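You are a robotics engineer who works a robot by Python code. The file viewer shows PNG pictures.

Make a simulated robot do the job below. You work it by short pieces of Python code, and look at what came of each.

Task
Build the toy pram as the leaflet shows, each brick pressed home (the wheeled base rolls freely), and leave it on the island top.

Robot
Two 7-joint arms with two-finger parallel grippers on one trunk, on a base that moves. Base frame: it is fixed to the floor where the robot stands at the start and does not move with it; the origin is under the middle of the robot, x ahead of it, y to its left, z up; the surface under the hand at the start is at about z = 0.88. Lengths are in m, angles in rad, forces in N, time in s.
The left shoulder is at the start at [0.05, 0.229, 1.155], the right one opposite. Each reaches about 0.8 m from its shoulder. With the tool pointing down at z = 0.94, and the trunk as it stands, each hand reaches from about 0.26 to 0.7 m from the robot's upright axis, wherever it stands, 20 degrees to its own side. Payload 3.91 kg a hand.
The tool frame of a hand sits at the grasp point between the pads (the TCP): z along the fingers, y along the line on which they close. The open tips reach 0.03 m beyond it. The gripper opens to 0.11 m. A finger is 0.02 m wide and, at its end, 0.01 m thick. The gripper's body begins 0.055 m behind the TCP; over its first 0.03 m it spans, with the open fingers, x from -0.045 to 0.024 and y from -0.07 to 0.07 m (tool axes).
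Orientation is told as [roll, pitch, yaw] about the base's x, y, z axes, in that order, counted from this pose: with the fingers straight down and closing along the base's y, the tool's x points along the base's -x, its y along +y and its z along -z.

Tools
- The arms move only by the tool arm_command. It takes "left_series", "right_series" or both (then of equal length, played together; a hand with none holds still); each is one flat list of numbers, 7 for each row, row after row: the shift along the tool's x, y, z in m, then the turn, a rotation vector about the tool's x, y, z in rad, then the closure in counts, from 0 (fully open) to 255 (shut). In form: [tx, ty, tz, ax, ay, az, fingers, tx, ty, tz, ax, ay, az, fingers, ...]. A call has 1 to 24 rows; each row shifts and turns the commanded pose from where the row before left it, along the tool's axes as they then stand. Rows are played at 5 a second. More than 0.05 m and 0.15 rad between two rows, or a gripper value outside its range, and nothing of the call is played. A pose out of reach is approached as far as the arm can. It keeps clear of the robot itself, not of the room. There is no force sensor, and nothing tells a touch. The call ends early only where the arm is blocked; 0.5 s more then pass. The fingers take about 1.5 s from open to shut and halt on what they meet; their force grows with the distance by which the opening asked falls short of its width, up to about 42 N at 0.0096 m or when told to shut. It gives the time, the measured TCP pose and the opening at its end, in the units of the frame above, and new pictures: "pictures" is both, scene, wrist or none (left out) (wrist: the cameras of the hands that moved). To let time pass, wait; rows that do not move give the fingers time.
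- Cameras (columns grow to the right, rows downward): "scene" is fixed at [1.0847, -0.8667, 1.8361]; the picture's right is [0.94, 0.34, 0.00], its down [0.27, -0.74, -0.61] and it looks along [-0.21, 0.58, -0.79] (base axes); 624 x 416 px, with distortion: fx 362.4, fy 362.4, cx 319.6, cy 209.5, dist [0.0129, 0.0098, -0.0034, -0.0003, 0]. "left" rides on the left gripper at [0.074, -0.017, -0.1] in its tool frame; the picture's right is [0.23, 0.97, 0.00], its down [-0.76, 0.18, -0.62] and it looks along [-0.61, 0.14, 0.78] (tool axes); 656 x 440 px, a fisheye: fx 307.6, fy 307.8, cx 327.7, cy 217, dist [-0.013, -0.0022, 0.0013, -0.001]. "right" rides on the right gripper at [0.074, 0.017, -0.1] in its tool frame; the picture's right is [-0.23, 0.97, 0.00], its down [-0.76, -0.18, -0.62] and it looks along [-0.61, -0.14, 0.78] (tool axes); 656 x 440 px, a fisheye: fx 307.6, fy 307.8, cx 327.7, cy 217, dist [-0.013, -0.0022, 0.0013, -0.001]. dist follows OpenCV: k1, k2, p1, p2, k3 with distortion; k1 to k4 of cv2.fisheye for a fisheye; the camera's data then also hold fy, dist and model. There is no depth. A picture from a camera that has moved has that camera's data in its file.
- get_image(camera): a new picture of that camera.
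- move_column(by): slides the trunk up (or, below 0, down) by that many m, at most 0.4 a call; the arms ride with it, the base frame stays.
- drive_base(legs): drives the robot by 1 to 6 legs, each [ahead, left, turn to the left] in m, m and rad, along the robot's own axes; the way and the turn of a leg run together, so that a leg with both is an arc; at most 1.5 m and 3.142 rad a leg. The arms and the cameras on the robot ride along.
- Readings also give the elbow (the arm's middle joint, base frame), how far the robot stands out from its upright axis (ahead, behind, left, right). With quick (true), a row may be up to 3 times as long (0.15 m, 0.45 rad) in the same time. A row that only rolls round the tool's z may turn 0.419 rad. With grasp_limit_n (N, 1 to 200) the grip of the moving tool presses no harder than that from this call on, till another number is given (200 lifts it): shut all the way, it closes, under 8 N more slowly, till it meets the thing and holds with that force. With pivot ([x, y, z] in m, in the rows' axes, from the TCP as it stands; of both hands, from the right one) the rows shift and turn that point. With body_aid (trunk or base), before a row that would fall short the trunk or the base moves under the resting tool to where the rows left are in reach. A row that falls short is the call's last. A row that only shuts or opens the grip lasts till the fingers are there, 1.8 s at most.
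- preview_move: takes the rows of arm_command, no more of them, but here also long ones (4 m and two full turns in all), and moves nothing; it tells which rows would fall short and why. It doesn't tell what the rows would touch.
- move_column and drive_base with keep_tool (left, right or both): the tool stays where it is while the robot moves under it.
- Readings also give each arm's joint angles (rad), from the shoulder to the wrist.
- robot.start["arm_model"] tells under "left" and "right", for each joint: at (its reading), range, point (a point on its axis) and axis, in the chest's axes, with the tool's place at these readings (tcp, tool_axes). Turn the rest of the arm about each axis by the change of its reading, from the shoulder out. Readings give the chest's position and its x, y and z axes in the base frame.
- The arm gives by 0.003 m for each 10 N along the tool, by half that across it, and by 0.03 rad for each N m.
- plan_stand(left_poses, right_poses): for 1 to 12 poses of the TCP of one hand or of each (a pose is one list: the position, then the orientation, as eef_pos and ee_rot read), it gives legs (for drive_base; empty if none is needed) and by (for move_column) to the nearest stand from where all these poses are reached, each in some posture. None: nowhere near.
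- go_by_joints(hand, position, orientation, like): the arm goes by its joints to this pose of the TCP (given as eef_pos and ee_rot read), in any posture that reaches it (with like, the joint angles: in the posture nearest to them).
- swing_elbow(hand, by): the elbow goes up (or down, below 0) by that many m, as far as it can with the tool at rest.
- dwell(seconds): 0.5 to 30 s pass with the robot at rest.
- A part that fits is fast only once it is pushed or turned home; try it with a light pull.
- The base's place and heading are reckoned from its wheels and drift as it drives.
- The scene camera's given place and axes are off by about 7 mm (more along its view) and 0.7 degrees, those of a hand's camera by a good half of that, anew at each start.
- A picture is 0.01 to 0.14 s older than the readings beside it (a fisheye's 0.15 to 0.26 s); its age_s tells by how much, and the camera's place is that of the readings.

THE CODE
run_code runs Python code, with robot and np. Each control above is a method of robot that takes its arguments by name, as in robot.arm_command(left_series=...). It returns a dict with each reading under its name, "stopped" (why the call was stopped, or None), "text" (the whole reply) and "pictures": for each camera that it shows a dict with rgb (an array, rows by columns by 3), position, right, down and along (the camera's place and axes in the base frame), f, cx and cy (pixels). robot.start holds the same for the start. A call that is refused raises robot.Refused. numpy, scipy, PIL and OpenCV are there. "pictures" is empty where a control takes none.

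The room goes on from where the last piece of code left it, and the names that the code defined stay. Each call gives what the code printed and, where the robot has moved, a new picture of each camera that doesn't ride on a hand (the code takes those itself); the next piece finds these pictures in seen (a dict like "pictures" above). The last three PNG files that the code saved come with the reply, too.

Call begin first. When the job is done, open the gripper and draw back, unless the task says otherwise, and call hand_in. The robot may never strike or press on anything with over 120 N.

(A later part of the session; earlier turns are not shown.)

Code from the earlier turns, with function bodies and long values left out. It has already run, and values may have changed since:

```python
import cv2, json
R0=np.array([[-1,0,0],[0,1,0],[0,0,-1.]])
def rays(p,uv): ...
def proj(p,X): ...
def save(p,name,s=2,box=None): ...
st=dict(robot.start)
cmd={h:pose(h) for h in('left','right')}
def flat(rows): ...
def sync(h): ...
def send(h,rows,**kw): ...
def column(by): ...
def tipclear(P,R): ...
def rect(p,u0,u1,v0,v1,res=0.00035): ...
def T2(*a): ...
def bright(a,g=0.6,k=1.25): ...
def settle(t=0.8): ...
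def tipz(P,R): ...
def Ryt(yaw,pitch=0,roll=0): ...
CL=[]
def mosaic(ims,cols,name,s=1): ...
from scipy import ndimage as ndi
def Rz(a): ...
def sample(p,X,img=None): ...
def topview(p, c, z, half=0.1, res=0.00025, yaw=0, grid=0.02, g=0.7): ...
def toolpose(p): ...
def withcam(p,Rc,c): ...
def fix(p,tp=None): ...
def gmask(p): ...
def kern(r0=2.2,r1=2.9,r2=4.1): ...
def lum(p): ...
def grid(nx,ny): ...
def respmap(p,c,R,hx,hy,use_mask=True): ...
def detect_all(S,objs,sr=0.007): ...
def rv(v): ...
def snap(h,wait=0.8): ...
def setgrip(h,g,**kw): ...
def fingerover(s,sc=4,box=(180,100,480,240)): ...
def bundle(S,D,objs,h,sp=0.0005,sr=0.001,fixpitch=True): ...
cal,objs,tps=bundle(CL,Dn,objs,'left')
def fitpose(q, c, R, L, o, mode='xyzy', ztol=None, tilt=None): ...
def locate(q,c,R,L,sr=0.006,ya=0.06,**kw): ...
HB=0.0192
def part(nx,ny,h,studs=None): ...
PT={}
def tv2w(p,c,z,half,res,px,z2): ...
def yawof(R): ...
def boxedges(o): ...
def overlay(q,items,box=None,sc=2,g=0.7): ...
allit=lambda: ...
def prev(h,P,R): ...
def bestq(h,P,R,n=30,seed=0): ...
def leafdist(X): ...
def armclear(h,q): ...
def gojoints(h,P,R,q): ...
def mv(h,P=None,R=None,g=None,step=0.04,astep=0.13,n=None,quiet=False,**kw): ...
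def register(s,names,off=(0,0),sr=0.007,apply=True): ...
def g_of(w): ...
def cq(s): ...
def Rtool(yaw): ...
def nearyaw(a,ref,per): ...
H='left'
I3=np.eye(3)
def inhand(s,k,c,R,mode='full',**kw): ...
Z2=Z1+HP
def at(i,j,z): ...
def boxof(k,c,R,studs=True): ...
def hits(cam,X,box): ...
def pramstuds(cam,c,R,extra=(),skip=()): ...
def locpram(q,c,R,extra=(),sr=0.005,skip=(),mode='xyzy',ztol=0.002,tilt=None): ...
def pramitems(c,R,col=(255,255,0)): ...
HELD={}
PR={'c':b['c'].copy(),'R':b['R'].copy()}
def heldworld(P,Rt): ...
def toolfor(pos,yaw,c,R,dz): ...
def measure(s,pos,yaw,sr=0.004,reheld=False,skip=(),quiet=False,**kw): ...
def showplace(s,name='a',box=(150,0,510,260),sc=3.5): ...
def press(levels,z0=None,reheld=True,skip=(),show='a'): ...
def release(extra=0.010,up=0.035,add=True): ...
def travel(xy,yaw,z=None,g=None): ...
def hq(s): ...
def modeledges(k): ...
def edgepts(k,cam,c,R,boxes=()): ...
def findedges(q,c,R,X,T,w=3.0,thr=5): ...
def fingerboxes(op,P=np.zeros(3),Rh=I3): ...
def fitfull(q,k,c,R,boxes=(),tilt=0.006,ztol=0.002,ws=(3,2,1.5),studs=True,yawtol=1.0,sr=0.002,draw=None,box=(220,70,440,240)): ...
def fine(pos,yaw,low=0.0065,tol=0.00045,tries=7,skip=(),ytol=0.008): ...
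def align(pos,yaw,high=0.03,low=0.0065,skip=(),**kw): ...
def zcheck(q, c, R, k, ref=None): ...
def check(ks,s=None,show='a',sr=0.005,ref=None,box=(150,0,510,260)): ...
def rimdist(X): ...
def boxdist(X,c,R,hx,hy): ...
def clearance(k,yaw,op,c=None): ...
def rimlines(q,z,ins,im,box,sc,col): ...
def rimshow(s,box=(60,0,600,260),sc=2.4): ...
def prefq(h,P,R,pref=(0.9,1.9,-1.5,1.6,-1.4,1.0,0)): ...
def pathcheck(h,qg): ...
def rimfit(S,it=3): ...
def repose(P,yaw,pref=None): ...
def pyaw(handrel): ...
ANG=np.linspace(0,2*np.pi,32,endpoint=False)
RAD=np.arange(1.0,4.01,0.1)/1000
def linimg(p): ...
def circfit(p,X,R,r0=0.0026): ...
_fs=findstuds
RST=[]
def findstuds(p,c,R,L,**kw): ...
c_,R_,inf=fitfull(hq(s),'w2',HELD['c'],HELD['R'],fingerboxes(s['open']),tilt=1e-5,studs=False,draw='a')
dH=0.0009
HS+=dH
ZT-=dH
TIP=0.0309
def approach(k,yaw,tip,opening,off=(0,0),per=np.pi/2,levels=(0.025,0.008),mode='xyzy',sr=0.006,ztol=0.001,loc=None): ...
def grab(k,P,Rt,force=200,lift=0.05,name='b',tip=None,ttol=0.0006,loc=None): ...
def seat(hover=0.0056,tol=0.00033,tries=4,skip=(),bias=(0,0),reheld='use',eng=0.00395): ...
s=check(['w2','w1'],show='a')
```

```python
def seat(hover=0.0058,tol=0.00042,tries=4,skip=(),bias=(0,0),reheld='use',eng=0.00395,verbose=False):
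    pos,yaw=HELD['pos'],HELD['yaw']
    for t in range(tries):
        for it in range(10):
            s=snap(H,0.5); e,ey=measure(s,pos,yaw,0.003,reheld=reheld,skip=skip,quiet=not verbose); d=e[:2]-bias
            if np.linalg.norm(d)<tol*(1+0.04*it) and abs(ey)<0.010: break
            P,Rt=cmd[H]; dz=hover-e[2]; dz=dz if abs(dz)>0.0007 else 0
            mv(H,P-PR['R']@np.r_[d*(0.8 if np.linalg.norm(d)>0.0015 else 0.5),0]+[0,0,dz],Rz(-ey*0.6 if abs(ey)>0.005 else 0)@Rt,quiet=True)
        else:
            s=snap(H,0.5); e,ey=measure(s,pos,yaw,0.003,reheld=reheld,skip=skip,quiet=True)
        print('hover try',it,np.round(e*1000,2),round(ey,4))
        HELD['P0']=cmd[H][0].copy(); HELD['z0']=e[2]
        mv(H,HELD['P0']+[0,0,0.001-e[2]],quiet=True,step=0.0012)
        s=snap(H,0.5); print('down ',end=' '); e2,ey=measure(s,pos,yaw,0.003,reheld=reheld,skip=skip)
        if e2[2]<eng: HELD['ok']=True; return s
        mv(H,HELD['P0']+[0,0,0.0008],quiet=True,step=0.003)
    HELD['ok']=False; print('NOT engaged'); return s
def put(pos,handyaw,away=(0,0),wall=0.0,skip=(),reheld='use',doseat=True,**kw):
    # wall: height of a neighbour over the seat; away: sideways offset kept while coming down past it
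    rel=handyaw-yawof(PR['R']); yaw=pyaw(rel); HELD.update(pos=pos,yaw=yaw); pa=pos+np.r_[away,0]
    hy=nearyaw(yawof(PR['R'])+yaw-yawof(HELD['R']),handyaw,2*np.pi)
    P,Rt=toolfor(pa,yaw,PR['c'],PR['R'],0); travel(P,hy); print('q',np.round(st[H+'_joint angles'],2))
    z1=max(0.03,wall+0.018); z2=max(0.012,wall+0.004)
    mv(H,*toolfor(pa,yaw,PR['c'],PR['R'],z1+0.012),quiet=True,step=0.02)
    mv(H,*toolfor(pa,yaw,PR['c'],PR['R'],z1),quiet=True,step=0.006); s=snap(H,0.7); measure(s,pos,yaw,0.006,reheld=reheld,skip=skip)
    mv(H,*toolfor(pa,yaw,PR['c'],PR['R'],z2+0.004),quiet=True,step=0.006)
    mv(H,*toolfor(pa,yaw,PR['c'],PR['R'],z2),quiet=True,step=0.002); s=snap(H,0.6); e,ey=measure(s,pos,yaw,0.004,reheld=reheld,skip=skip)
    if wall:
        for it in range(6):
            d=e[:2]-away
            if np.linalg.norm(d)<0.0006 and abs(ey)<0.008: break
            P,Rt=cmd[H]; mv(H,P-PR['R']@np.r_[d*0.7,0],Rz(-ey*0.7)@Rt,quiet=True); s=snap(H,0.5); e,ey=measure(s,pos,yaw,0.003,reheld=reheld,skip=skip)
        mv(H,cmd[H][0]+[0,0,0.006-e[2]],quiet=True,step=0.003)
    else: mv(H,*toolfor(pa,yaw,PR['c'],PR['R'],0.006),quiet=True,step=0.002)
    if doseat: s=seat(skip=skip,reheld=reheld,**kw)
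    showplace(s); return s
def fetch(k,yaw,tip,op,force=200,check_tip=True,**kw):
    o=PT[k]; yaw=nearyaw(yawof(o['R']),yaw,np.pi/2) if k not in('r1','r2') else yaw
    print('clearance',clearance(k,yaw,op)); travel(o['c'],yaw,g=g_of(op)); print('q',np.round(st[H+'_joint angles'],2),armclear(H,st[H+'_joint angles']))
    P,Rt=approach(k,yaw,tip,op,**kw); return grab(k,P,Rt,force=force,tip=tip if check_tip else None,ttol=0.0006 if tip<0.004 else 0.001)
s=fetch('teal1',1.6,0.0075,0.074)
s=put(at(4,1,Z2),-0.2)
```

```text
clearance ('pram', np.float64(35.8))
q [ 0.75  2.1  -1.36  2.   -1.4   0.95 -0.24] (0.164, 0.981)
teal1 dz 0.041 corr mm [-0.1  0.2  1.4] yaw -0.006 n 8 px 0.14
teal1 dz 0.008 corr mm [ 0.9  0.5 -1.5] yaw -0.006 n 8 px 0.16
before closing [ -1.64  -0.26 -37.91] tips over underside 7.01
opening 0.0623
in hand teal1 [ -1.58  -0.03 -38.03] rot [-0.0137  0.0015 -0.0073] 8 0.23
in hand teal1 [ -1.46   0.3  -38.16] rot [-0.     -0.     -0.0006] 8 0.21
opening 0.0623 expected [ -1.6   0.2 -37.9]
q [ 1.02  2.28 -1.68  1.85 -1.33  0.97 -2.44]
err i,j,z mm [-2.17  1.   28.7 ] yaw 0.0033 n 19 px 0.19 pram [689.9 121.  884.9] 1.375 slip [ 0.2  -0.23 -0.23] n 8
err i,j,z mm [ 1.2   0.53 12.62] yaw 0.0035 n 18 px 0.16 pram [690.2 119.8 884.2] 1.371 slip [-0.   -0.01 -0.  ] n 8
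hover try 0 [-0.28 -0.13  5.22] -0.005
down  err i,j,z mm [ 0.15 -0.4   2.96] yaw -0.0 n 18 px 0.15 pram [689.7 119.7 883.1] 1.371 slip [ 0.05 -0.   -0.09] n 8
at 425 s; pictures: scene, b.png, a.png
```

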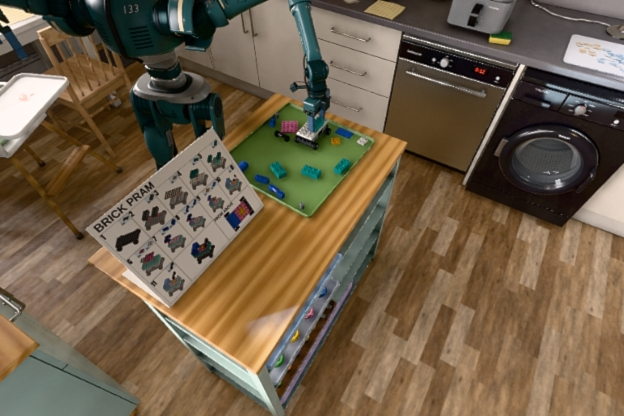

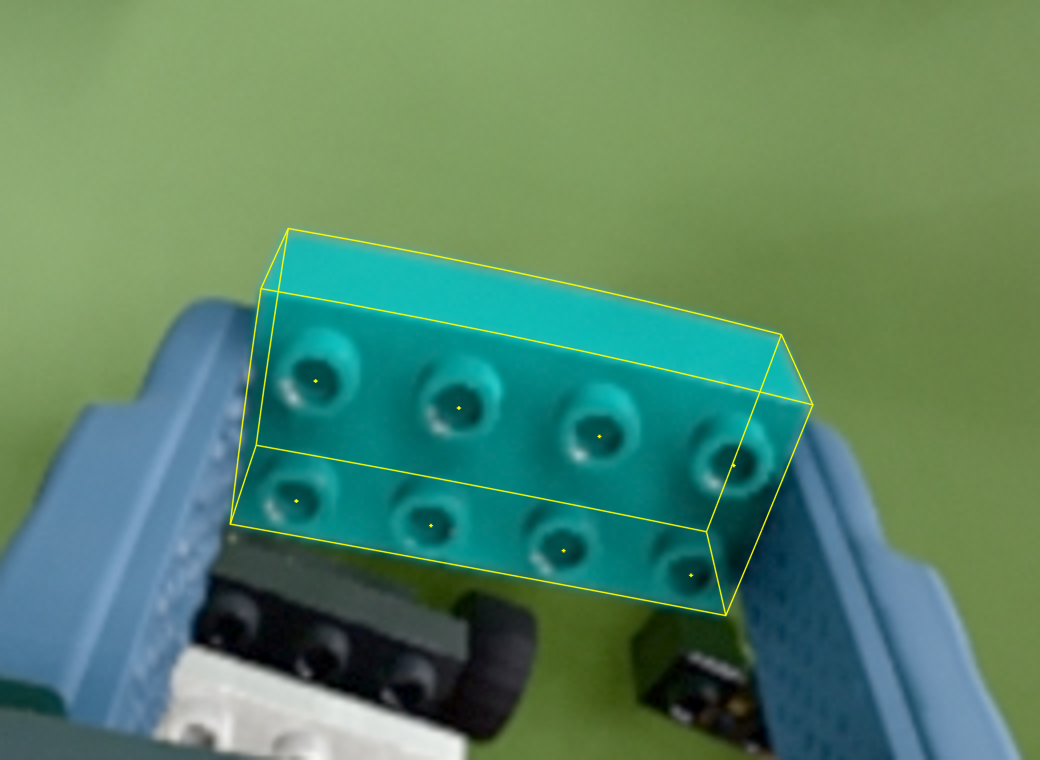

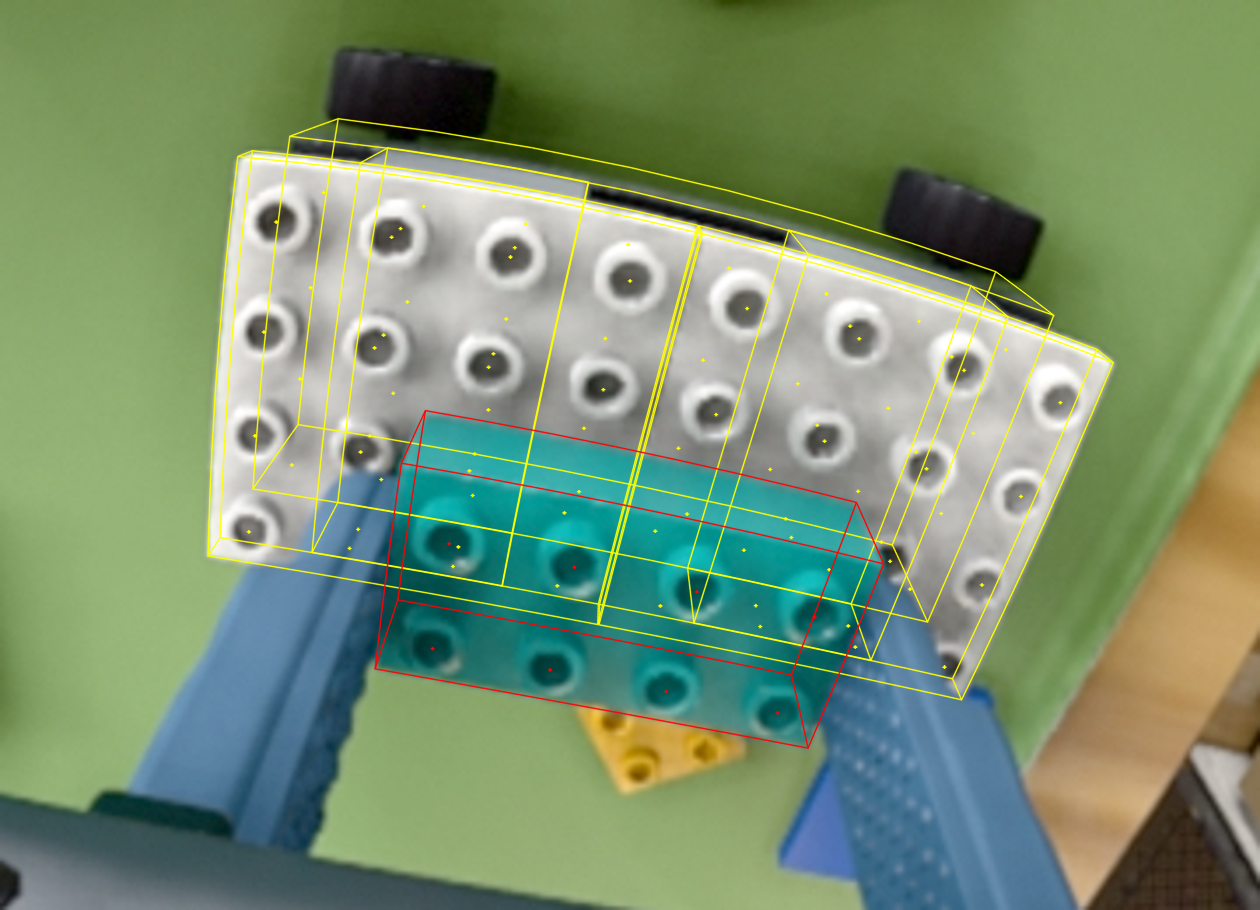

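```python
s=press([-4,-7,-10,-13],show=None)
release(); s=check(['teal1'],show='c')
s=fetch('teal2',0.9,0.0075,0.074)
s=put(at(4,3,Z2),2.94,away=(0,0.0012),wall=HB+HS,bias=(0,0.0001))
```

```text
cmd -4: err i,j,z mm [ 0.17 -0.42  2.35] yaw 0.0009 n 17 px 0.15 pram [689.7 119.7 878.7] 1.37 slip [-0.01 -0.01  0.03] n 8
cmd -7: err i,j,z mm [ 0.15 -0.43  2.08] yaw 0.0005 n 18 px 0.17 pram [689.7 119.7 875.9] 1.371 slip [-0.04 -0.01  0.08] n 8
cmd -10: err i,j,z mm [ 0.11 -0.39 -0.58] yaw 0.0005 n 17 px 0.13 pram [689.7 119.7 875.6] 1.37 slip [-0.03 -0.01  0.07] n 8
cmd -13: err i,j,z mm [ 0.12 -0.4  -0.6 ] yaw 0.0006 n 17 px 0.13 pram [689.7 119.7 872.6] 1.37 slip [ 0.01 -0.    0.01] n 8
pram [689.3 118.7 885.3] 1.37 tilt [0.0017 0.0002] n 27 px 0.12 0.4 | read-cmd [-1.2  0.  -0.8]
   teal1 gap mm, n, nref, px (np.float64(0.13), 8, 19, 0.05)
clearance ('b13b', np.float64(40.8))
q [ 0.76  1.86 -1.1   1.95 -1.48  1.21 -0.69] (0.068, 1.001)
teal2 dz 0.041 corr mm [ 1.9 -1.   0.6] yaw -0.012 n 8 px 0.13
teal2 dz 0.008 corr mm [-0.   0.2  0.5] yaw 0.001 n 8 px 0.08
before closing [  0.74  -0.35 -38.45] tips over underside 7.55
opening 0.0622
in hand teal2 [  0.84  -0.01 -38.55] rot [-0.0086 -0.0019 -0.0052] 8 0.14
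in hand teal2 [  0.86   0.19 -38.66] rot [-0.    -0.    -0.001] 8 0.14
opening 0.0622 expected [  0.7   0.2 -38.5]
q [ 0.76  2.39 -1.6   2.   -1.18  0.81  0.66]
err i,j,z mm [ 0.38  2.92 41.03] yaw 0.0009 n 19 px 0.16 pram [690.8 118.  885.8] 1.37 slip [0.13 0.04 0.17] n 8
err i,j,z mm [ 0.37  0.87 27.89] yaw 0.0013 n 17 px 0.19 pram [690.4 117.7 885.3] 1.369 slip [ 0.02 -0.   -0.05] n 8
hover try 9 [0.17 0.88 5.89] 0.0031
down  err i,j,z mm [0.22 0.96 4.25] yaw 0.0027 n 16 px 0.26 pram [689.8 116.8 882.4] 1.368 slip [-0.01 -0.01  0.02] n 8
hover try 9 [0.6  0.07 6.11] 0.0024
down  err i,j,z mm [1.25 0.58 3.86] yaw 0.002 n 15 px 0.23 pram [689.2 116.5 883.3] 1.369 slip [ 0.    0.   -0.03] n 8
at 481 s; pictures: scene, c.png, b.png, a.png
```

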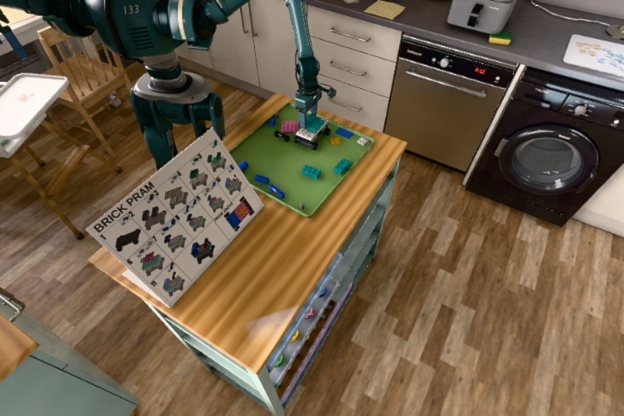

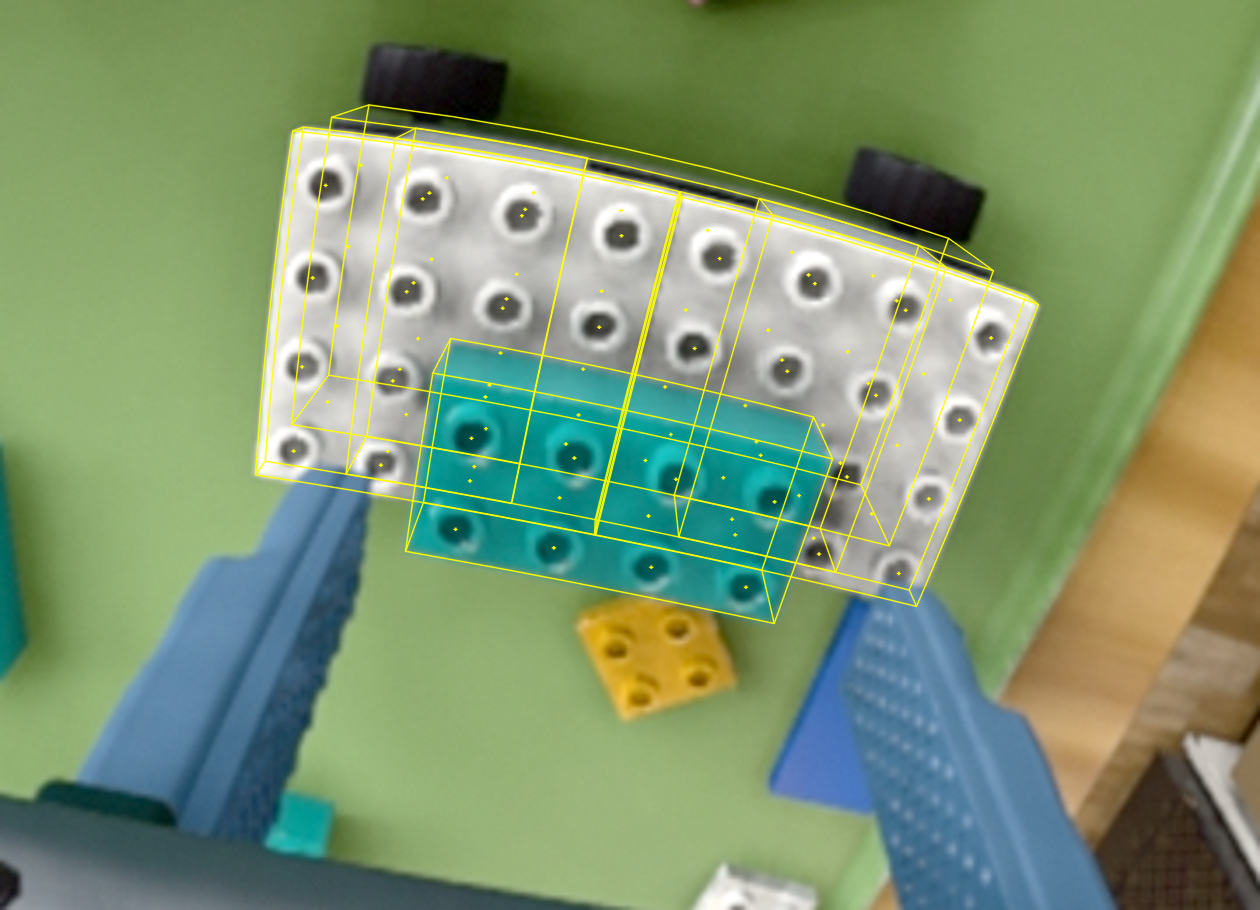

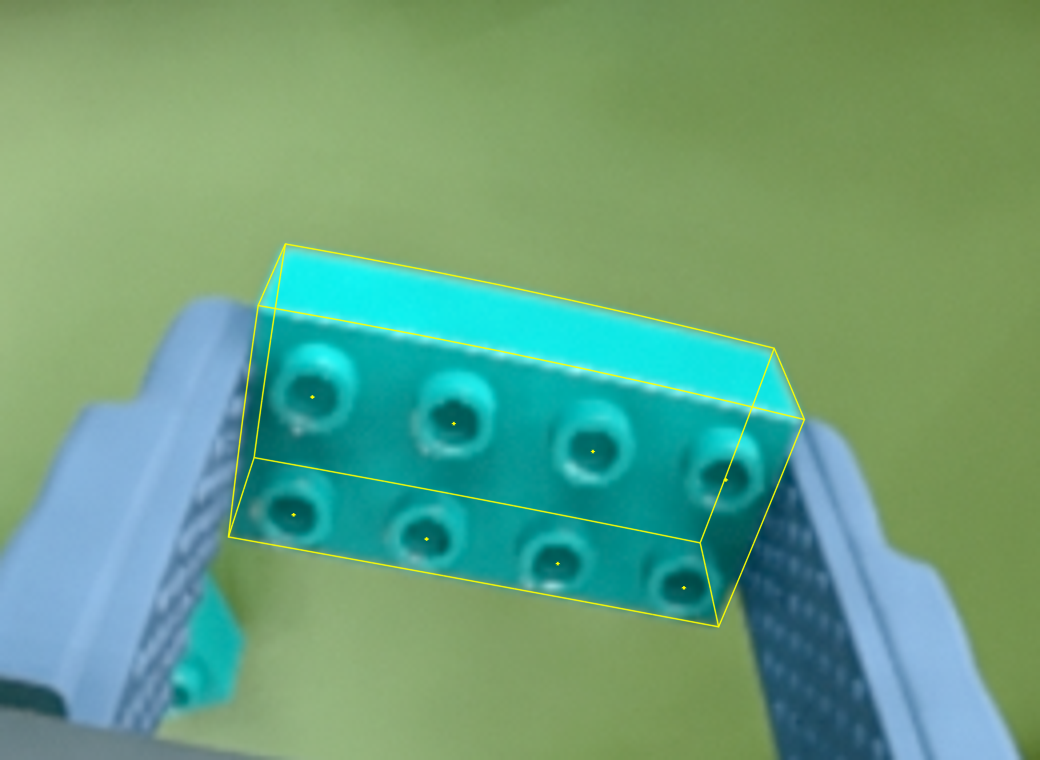

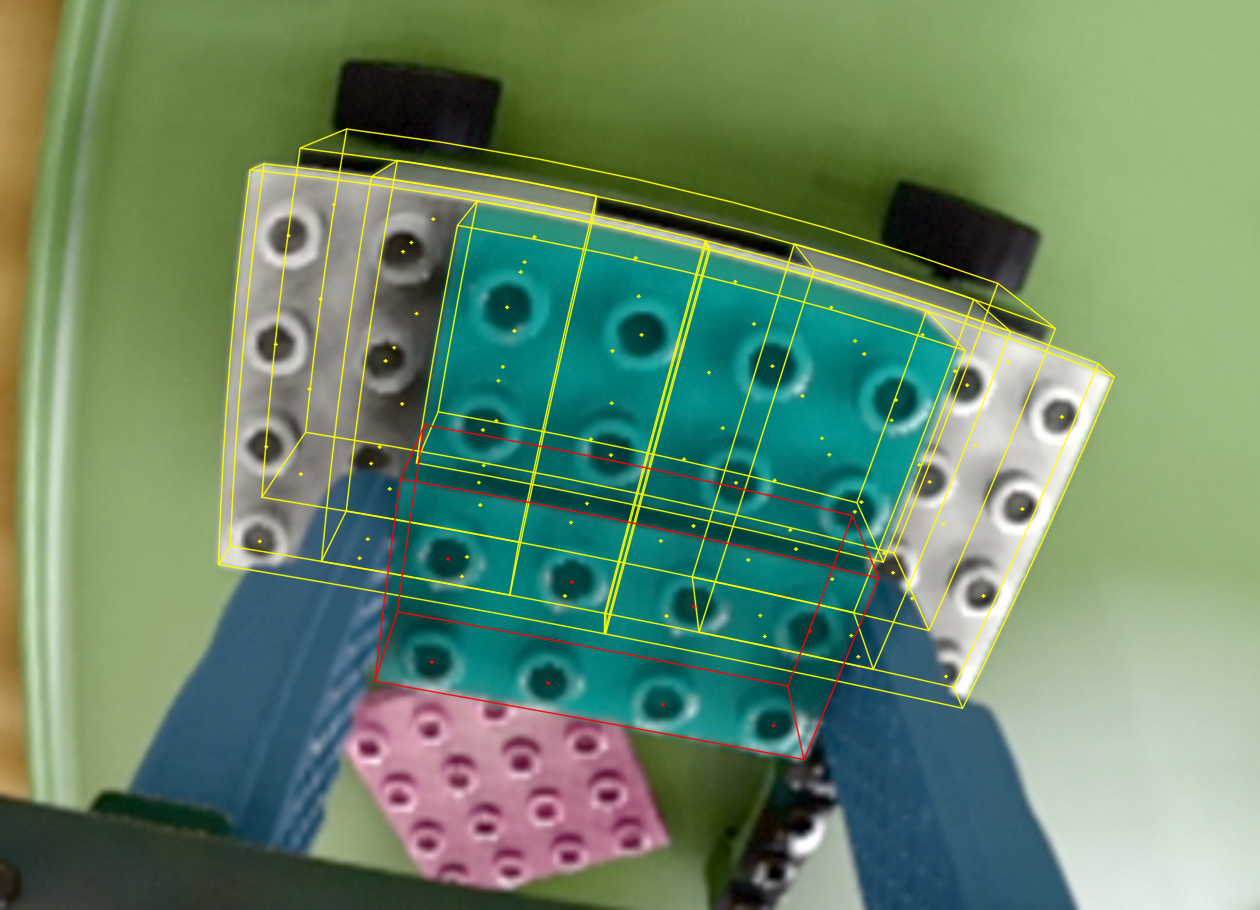

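```python
pos,yaw=HELD['pos'],HELD['yaw']
mv(H,HELD['P0']+PR['R']@[0,0.002,0.003],quiet=True,step=0.003); Pb=cmd[H][0].copy(); Rp=PR['R'].copy()
for name,d,n in[('vertical',(0,0,0.005),3),('diag',(0.003,0.003,0.004),3),('diag slow',(0.003,0.003,0.004),8),('diag fast',(0.004,0.004,0.004),1)]:
    E=[]
    for i in range(6):
        mv(H,Pb+Rp@np.array(d),quiet=True); mv(H,Pb,quiet=True,n=n); s=snap(H,0.5); e,ey=measure(s,pos,yaw,0.003,quiet=True); E.append(np.r_[e*1000,ey*1000])
    print(name,np.round(np.array(E),2).tolist(),'sd',np.std(E,0).round(2))
```

```text
vertical [[-0.08, 1.95, 9.89, 6.02], [0.33, 2.19, 9.32, 5.64], [0.25, 3.3, 9.48, 6.01], [0.44, 1.88, 7.44, 5.51], [0.3, 1.92, 9.31, 5.69], [0.98, 2.78, 9.33, 5.78]] sd [0.32 0.53 0.78 0.19]
diag [[0.2, 3.07, 9.83, 5.99], [0.78, 2.26, 9.29, 5.63], [0.2, 2.49, 9.88, 5.83], [-0.52, 3.46, 10.17, 5.86], [0.11, 2.35, 9.71, 5.76], [0.39, 2.74, 9.29, 5.16]] sd [0.39 0.42 0.32 0.27]
diag slow [[0.06, 2.99, 8.87, 5.56], [0.29, 2.28, 9.01, 5.82], [-0.51, 1.9, 9.79, 6.07], [-0.58, 0.93, 9.76, 5.66], [-0.11, 1.87, 9.16, 5.98], [-0.75, 0.99, 9.59, 5.72]] sd [0.37 0.72 0.36 0.18]
diag fast [[-0.8, 2.82, 8.47, 5.94], [-1.26, 2.32, 8.81, 5.33], [-0.77, 0.89, 9.54, 5.95], [-0.6, 1.43, 9.22, 5.73], [-0.48, 1.47, 8.98, 5.77], [-0.73, 1.19, 9.16, 5.79]] sd [0.24 0.67 0.34 0.2 ]
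at 535 s; pictures: scene
```

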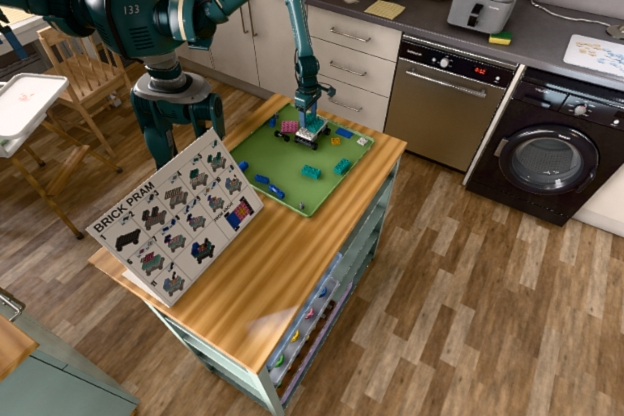

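```python
rng=np.random.default_rng(1)
def seat(hover=0.0058,tol=0.0005,tries=8,skip=(),bias=(0,0),reheld='use',limit=-13,probe=-1.5,lat=0.00095,zeng=0.0038,gopress=True,jit=0.00025):
    pos,yaw=HELD['pos'],HELD['yaw']; hist=[]; bias=np.array(bias,float)
    def meas(q=True):
        s=snap(H,0.5); e,ey=measure(s,pos,yaw,0.003,reheld=reheld,skip=skip,quiet=q); return s,e,ey
    for t in range(tries):
        bt=bias+(rng.normal(size=2)*0.0003 if t>=3 else 0)
        for it in range(8):
            s,e,ey=meas(); d=e[:2]-bt
            if e[2]>0.0047: hist.append(np.r_[PR['c'],yawof(PR['R'])]); hist=hist[-5:]
            if np.linalg.norm(d)<tol*(1+0.04*it) and abs(ey)<0.010 and e[2]>0.0046 or it==7: break
            m=np.mean(hist,0) if hist else np.r_[PR['c'],yawof(PR['R'])]
            mv(H,*toolfor(pos+np.r_[bt+rng.normal(size=2)*jit,0],yaw,m[:3],Rz(m[3]),hover+rng.uniform(-1,1)*0.0003),quiet=True)
        print('hover',it,np.round(e*1000,2),round(ey,4))
        HELD['P0']=cmd[H][0].copy(); HELD['z0']=e[2]
        mv(H,HELD['P0']+[0,0,0.0025-e[2]],quiet=True,step=0.0015)
        s=snap(H,0.5); e1,_=measure(s,pos,yaw,0.003,reheld=reheld,skip=skip,quiet=True)
        if np.linalg.norm(e1[:2]-bias)<lat*1.2:
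            mv(H,HELD['P0']+[0,0,probe/1000-e[2]],quiet=True,step=0.0015); s,e2,ey=meas()
        else: e2=e1
        print('  touch',np.round(e1*1000,2),'probe',np.round(e2*1000,2),round(ey,4))
        if e2[2]<zeng and np.linalg.norm(e2[:2]-bias)<lat:
            HELD['ok']=True
            if not gopress: return s
            s=press([z for z in np.arange(probe-3,limit+0.5,-3)]+[limit],skip=skip,show=None,reheld=bool(reheld))
            return s
        mv(H,HELD['P0']+[0,0,hover-e[2]+0.0003],quiet=True,step=0.003); hist=hist[-2:]
    HELD['ok']=False; print('NOT engaged'); return s
mv(H,*toolfor(pos+[0,0.0008,0],yaw,PR['c'],PR['R'],0.006),quiet=True)
s=seat(bias=(0,0.0001)); showplace(s)
```

```text
hover 2 [-0.21  0.09  5.34] 0.0071
  touch [-0.17  0.01  3.36] probe [-0.13  0.04  3.11] 0.0039
cmd -4.5: err i,j,z mm [-0.14  0.02  2.86] yaw 0.0034 n 16 px 0.17 pram [687.9 118.2 878.7] 1.365 slip [-0.08 -0.01  0.13] n 8
cmd -7.5: err i,j,z mm [-0.13  0.02 -0.02] yaw 0.0033 n 15 px 0.24 pram [687.9 118.2 878.6] 1.365 slip [-0.05 -0.    0.08] n 8
cmd -10.5: err i,j,z mm [-0.11  0.03 -0.06] yaw 0.003 n 15 px 0.28 pram [687.9 118.2 875.7] 1.366 slip [-0.06  0.    0.11] n 8
cmd -13: err i,j,z mm [-0.11  0.05 -0.07] yaw 0.003 n 15 px 0.29 pram [687.9 118.2 873.2] 1.366 slip [-0.08 -0.01  0.14] n 8
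at 545 s; pictures: scene, a.png
```

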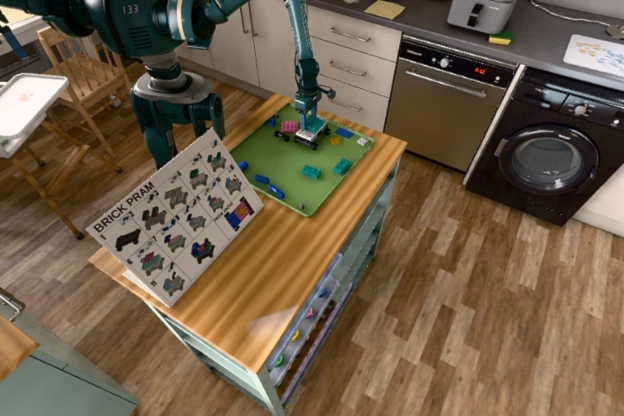

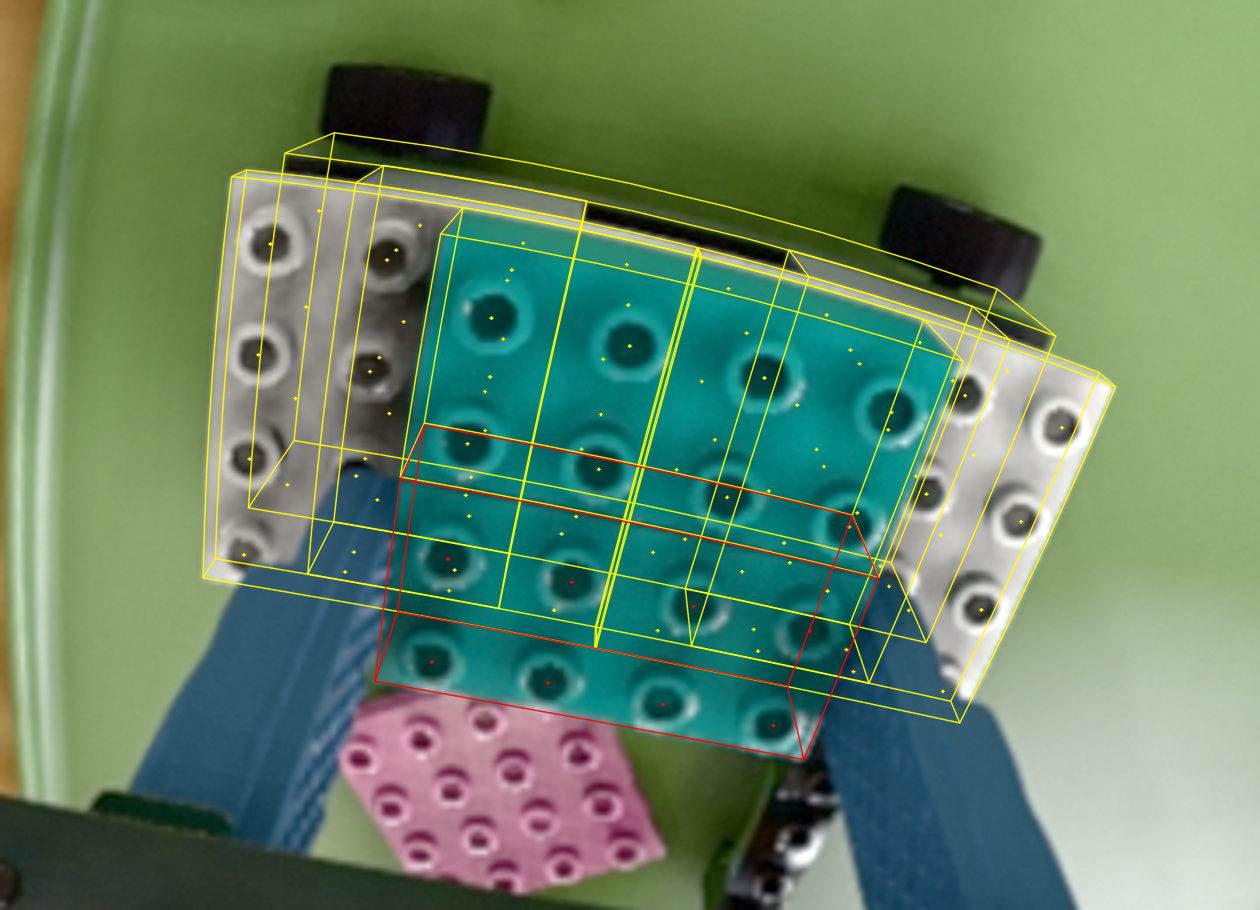

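```python
release(); s=check(['teal2','teal1'],show='c')
s=fetch('teal3',1.42,0.0075,0.074,off=(0,-0.002))
s=put(at(7,2,Z2),1.37,away=(0.0012,0),wall=HB+HS,bias=(0.0001,0))
```

```text
pram [687.6 117.4 885.1] 1.365 tilt [ 0.0052 -0.0034] n 25 px 0.12 0.41 | read-cmd [-0.4  0.7 -1.2]
   teal2 gap mm, n, nref, px (np.float64(-0.02), 8, 17, 0.1)
   teal1 gap mm, n, nref, px (np.float64(0.16), 8, 17, 0.06)
clearance ('teal4', np.float64(40.2))
q [ 0.78  1.83 -1.14  1.53 -1.36  1.23 -0.59] (0.188, 1.0)
teal3 dz 0.041 corr mm [0.2 1.8 1.7] yaw 0.011 n 8 px 0.11
teal3 dz 0.008 corr mm [ 2.2  1.  -1. ] yaw -0.002 n 8 px 0.13
before closing [  0.2    1.52 -38.26] tips over underside 7.36
opening 0.0622
in hand teal3 [  0.3    0.   -38.15] rot [-0.0081 -0.0084 -0.0048] 8 0.14
in hand teal3 [  0.12   0.18 -38.18] rot [-0.     -0.     -0.0008] 8 0.16
opening 0.0622 expected [  0.2   0.2 -38.3]
q [ 0.95  2.43 -1.7   1.88 -1.22  0.94 -1.05]
err i,j,z mm [-0.59 -1.27 41.56] yaw -0.0021 n 17 px 0.1 pram [686.9 119.5 884.9] 1.367 slip [ 0.06 -0.03 -0.06] n 8
err i,j,z mm [ 1.68  1.15 27.39] yaw -0.001 n 15 px 0.11 pram [688.  118.7 884.9] 1.368 slip [-0.02 -0.01  0.03] n 8
err i,j,z mm [ 2.17  0.21 27.27] yaw -0.003 n 15 px 0.11 pram [687.8 117.9 885. ] 1.37 slip [ 0.01  0.   -0.02] n 8
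err i,j,z mm [ 0.99 -0.43 27.19] yaw -0.002 n 15 px 0.14 pram [687.4 118.5 885.1] 1.371 slip [0.   0.   0.01] n 8
hover 1 [-0.18  0.26  5.71] -0.002
  touch [-0.12 -0.29  3.59] probe [-0.08 -0.09  3.04] -0.0008
cmd -4.5: err i,j,z mm [-0.1  -0.09  2.77] yaw -0.0005 n 16 px 0.16 pram [686.1 119.  877.2] 1.371 slip [ 0.    0.01 -0.02] n 8
cmd -7.5: err i,j,z mm [-0.09 -0.08  0.13] yaw -0.0002 n 15 px 0.13 pram [686.1 119.  876.9] 1.371 slip [ 0.    0.01 -0.01] n 8
cmd -10.5: err i,j,z mm [-0.11 -0.18  0.06] yaw -0.0007 n 15 px 0.12 pram [686.  119.  873.9] 1.371 slip [0. 0. 0.] n 8
cmd -13: err i,j,z mm [-0.11 -0.16  0.05] yaw -0.0006 n 15 px 0.12 pram [686.  119.  871.4] 1.371 slip [-0.02  0.    0.04] n 8
at 583 s; pictures: scene, c.png, b.png, a.png
```

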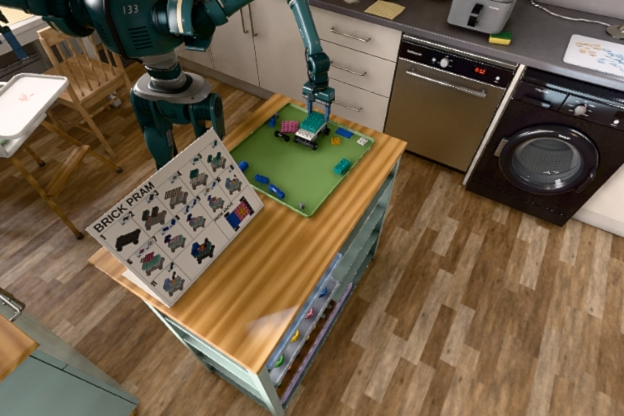

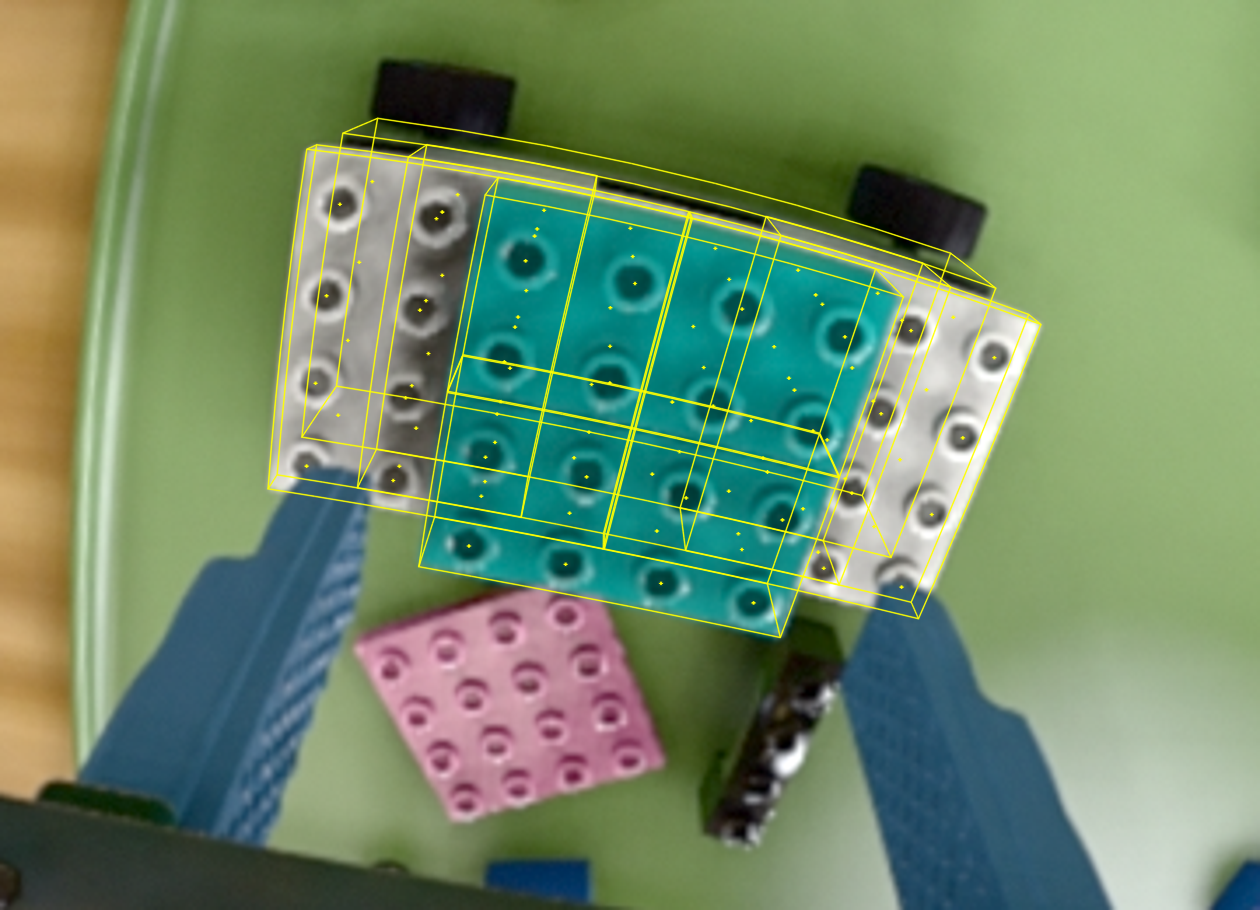

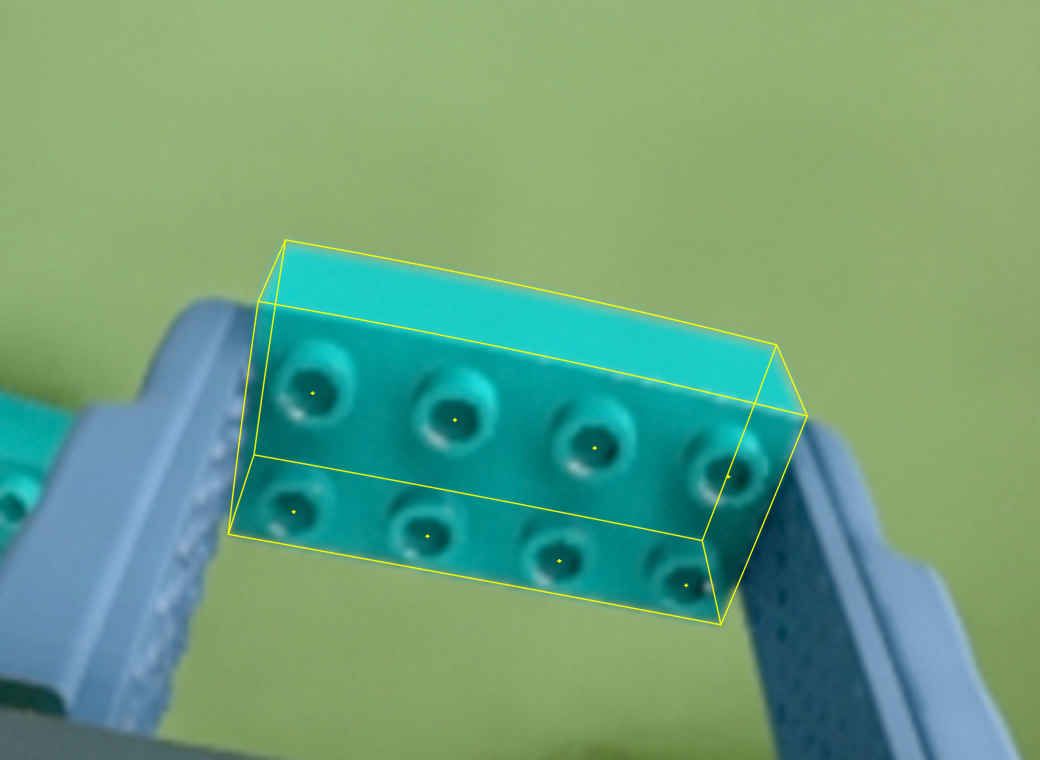

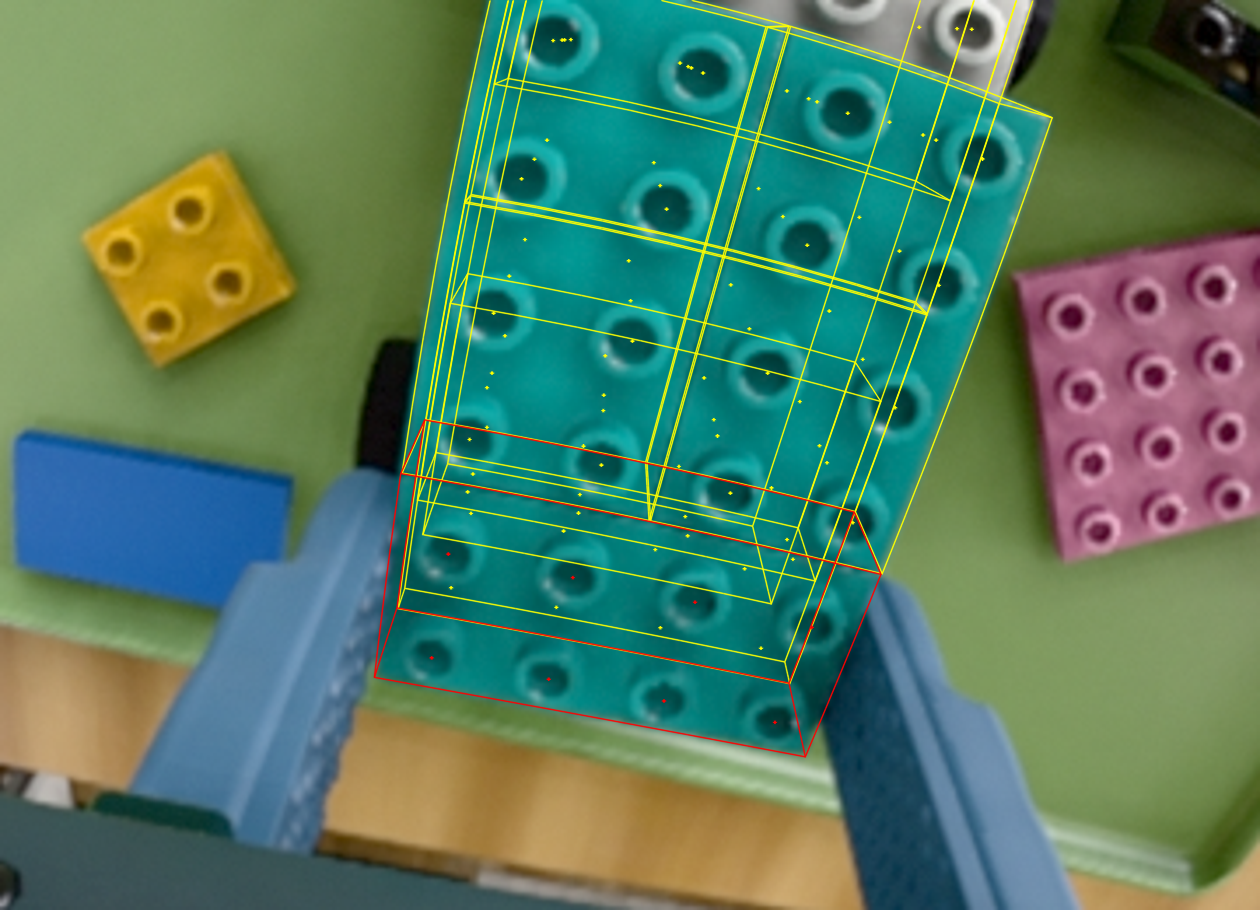

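```python
release(); s=check(['teal3'],show=None)
s=fetch('teal4',2.84,0.0075,0.074,off=(0,-0.002))
s=put(at(1,2,Z2),4.51,away=(-0.0012,0),wall=HB+HS,bias=(-0.0001,0))
```

```text
pram [686.6 118.4 885. ] 1.37 tilt [-0.0005 -0.0034] n 24 px 0.16 0.3 | read-cmd [-0.9 -0.5 -0.2]
   teal3 gap mm, n, nref, px (np.float64(-0.15), 8, 16, 0.1)
clearance ('rim', np.float64(10.9))
q [ 0.62  1.78 -1.12  1.09 -1.18  1.24  0.41] (0.273, 1.0)
teal4 dz 0.041 corr mm [0.6 3.5 2.4] yaw 0.001 n 8 px 0.12
teal4 dz 0.008 corr mm [-0.1  0.2 -1.8] yaw -0.001 n 8 px 0.11
before closing [  3.09   0.22 -38.34] tips over underside 7.44
opening 0.0626
in hand teal4 [  3.16   0.23 -38.49] rot [-0.0008  0.0016 -0.0004] 8 0.14
in hand teal4 [  3.22   0.25 -38.52] rot [-0.  0.  0.] 8 0.15
opening 0.0626 expected [  3.1   0.2 -38.3]
q [ 0.47  2.3  -1.41  1.97 -1.06  0.69  2.28]
err i,j,z mm [-2.1   0.48 40.87] yaw -0.0027 n 17 px 0.17 pram [687.1 119.2 885.1] 1.369 slip [ 0.11 -0.24 -0.43] n 8
err i,j,z mm [-1.99  0.52 27.62] yaw -0.0007 n 17 px 0.12 pram [687.7 119.9 884.9] 1.37 slip [-0.03  0.    0.04] n 8
err i,j,z mm [-1.61 -0.33 27.34] yaw -0.0023 n 17 px 0.2 pram [687.2 120.1 885.1] 1.371 slip [ 0.06  0.   -0.07] n 8
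hover 2 [-0.35 -0.26  6.27] -0.0032
  touch [-0.26 -0.12  3.19] probe [-0.29 -0.16  2.74] -0.0041
cmd -4.5: err i,j,z mm [-0.27 -0.08  2.5 ] yaw -0.0043 n 16 px 0.14 pram [688.1 119.4 877.2] 1.372 slip [-0.06 -0.01  0.07] n 8
cmd -7.5: err i,j,z mm [-0.21  0.02  2.25] yaw -0.0047 n 16 px 0.11 pram [688.2 119.4 874.4] 1.373 slip [-0.06 -0.01  0.08] n 8
cmd -10.5: err i,j,z mm [-0.21 -0.05 -0.55] yaw -0.0047 n 16 px 0.19 pram [688.1 119.4 874.2] 1.373 slip [-0.07 -0.03  0.12] n 8
cmd -13: err i,j,z mm [-0.21 -0.05 -0.57] yaw -0.0044 n 16 px 0.16 pram [688.1 119.4 871.7] 1.372 slip [-0.07 -0.02  0.12] n 8
at 621 s; pictures: scene, b.png, a.png
```

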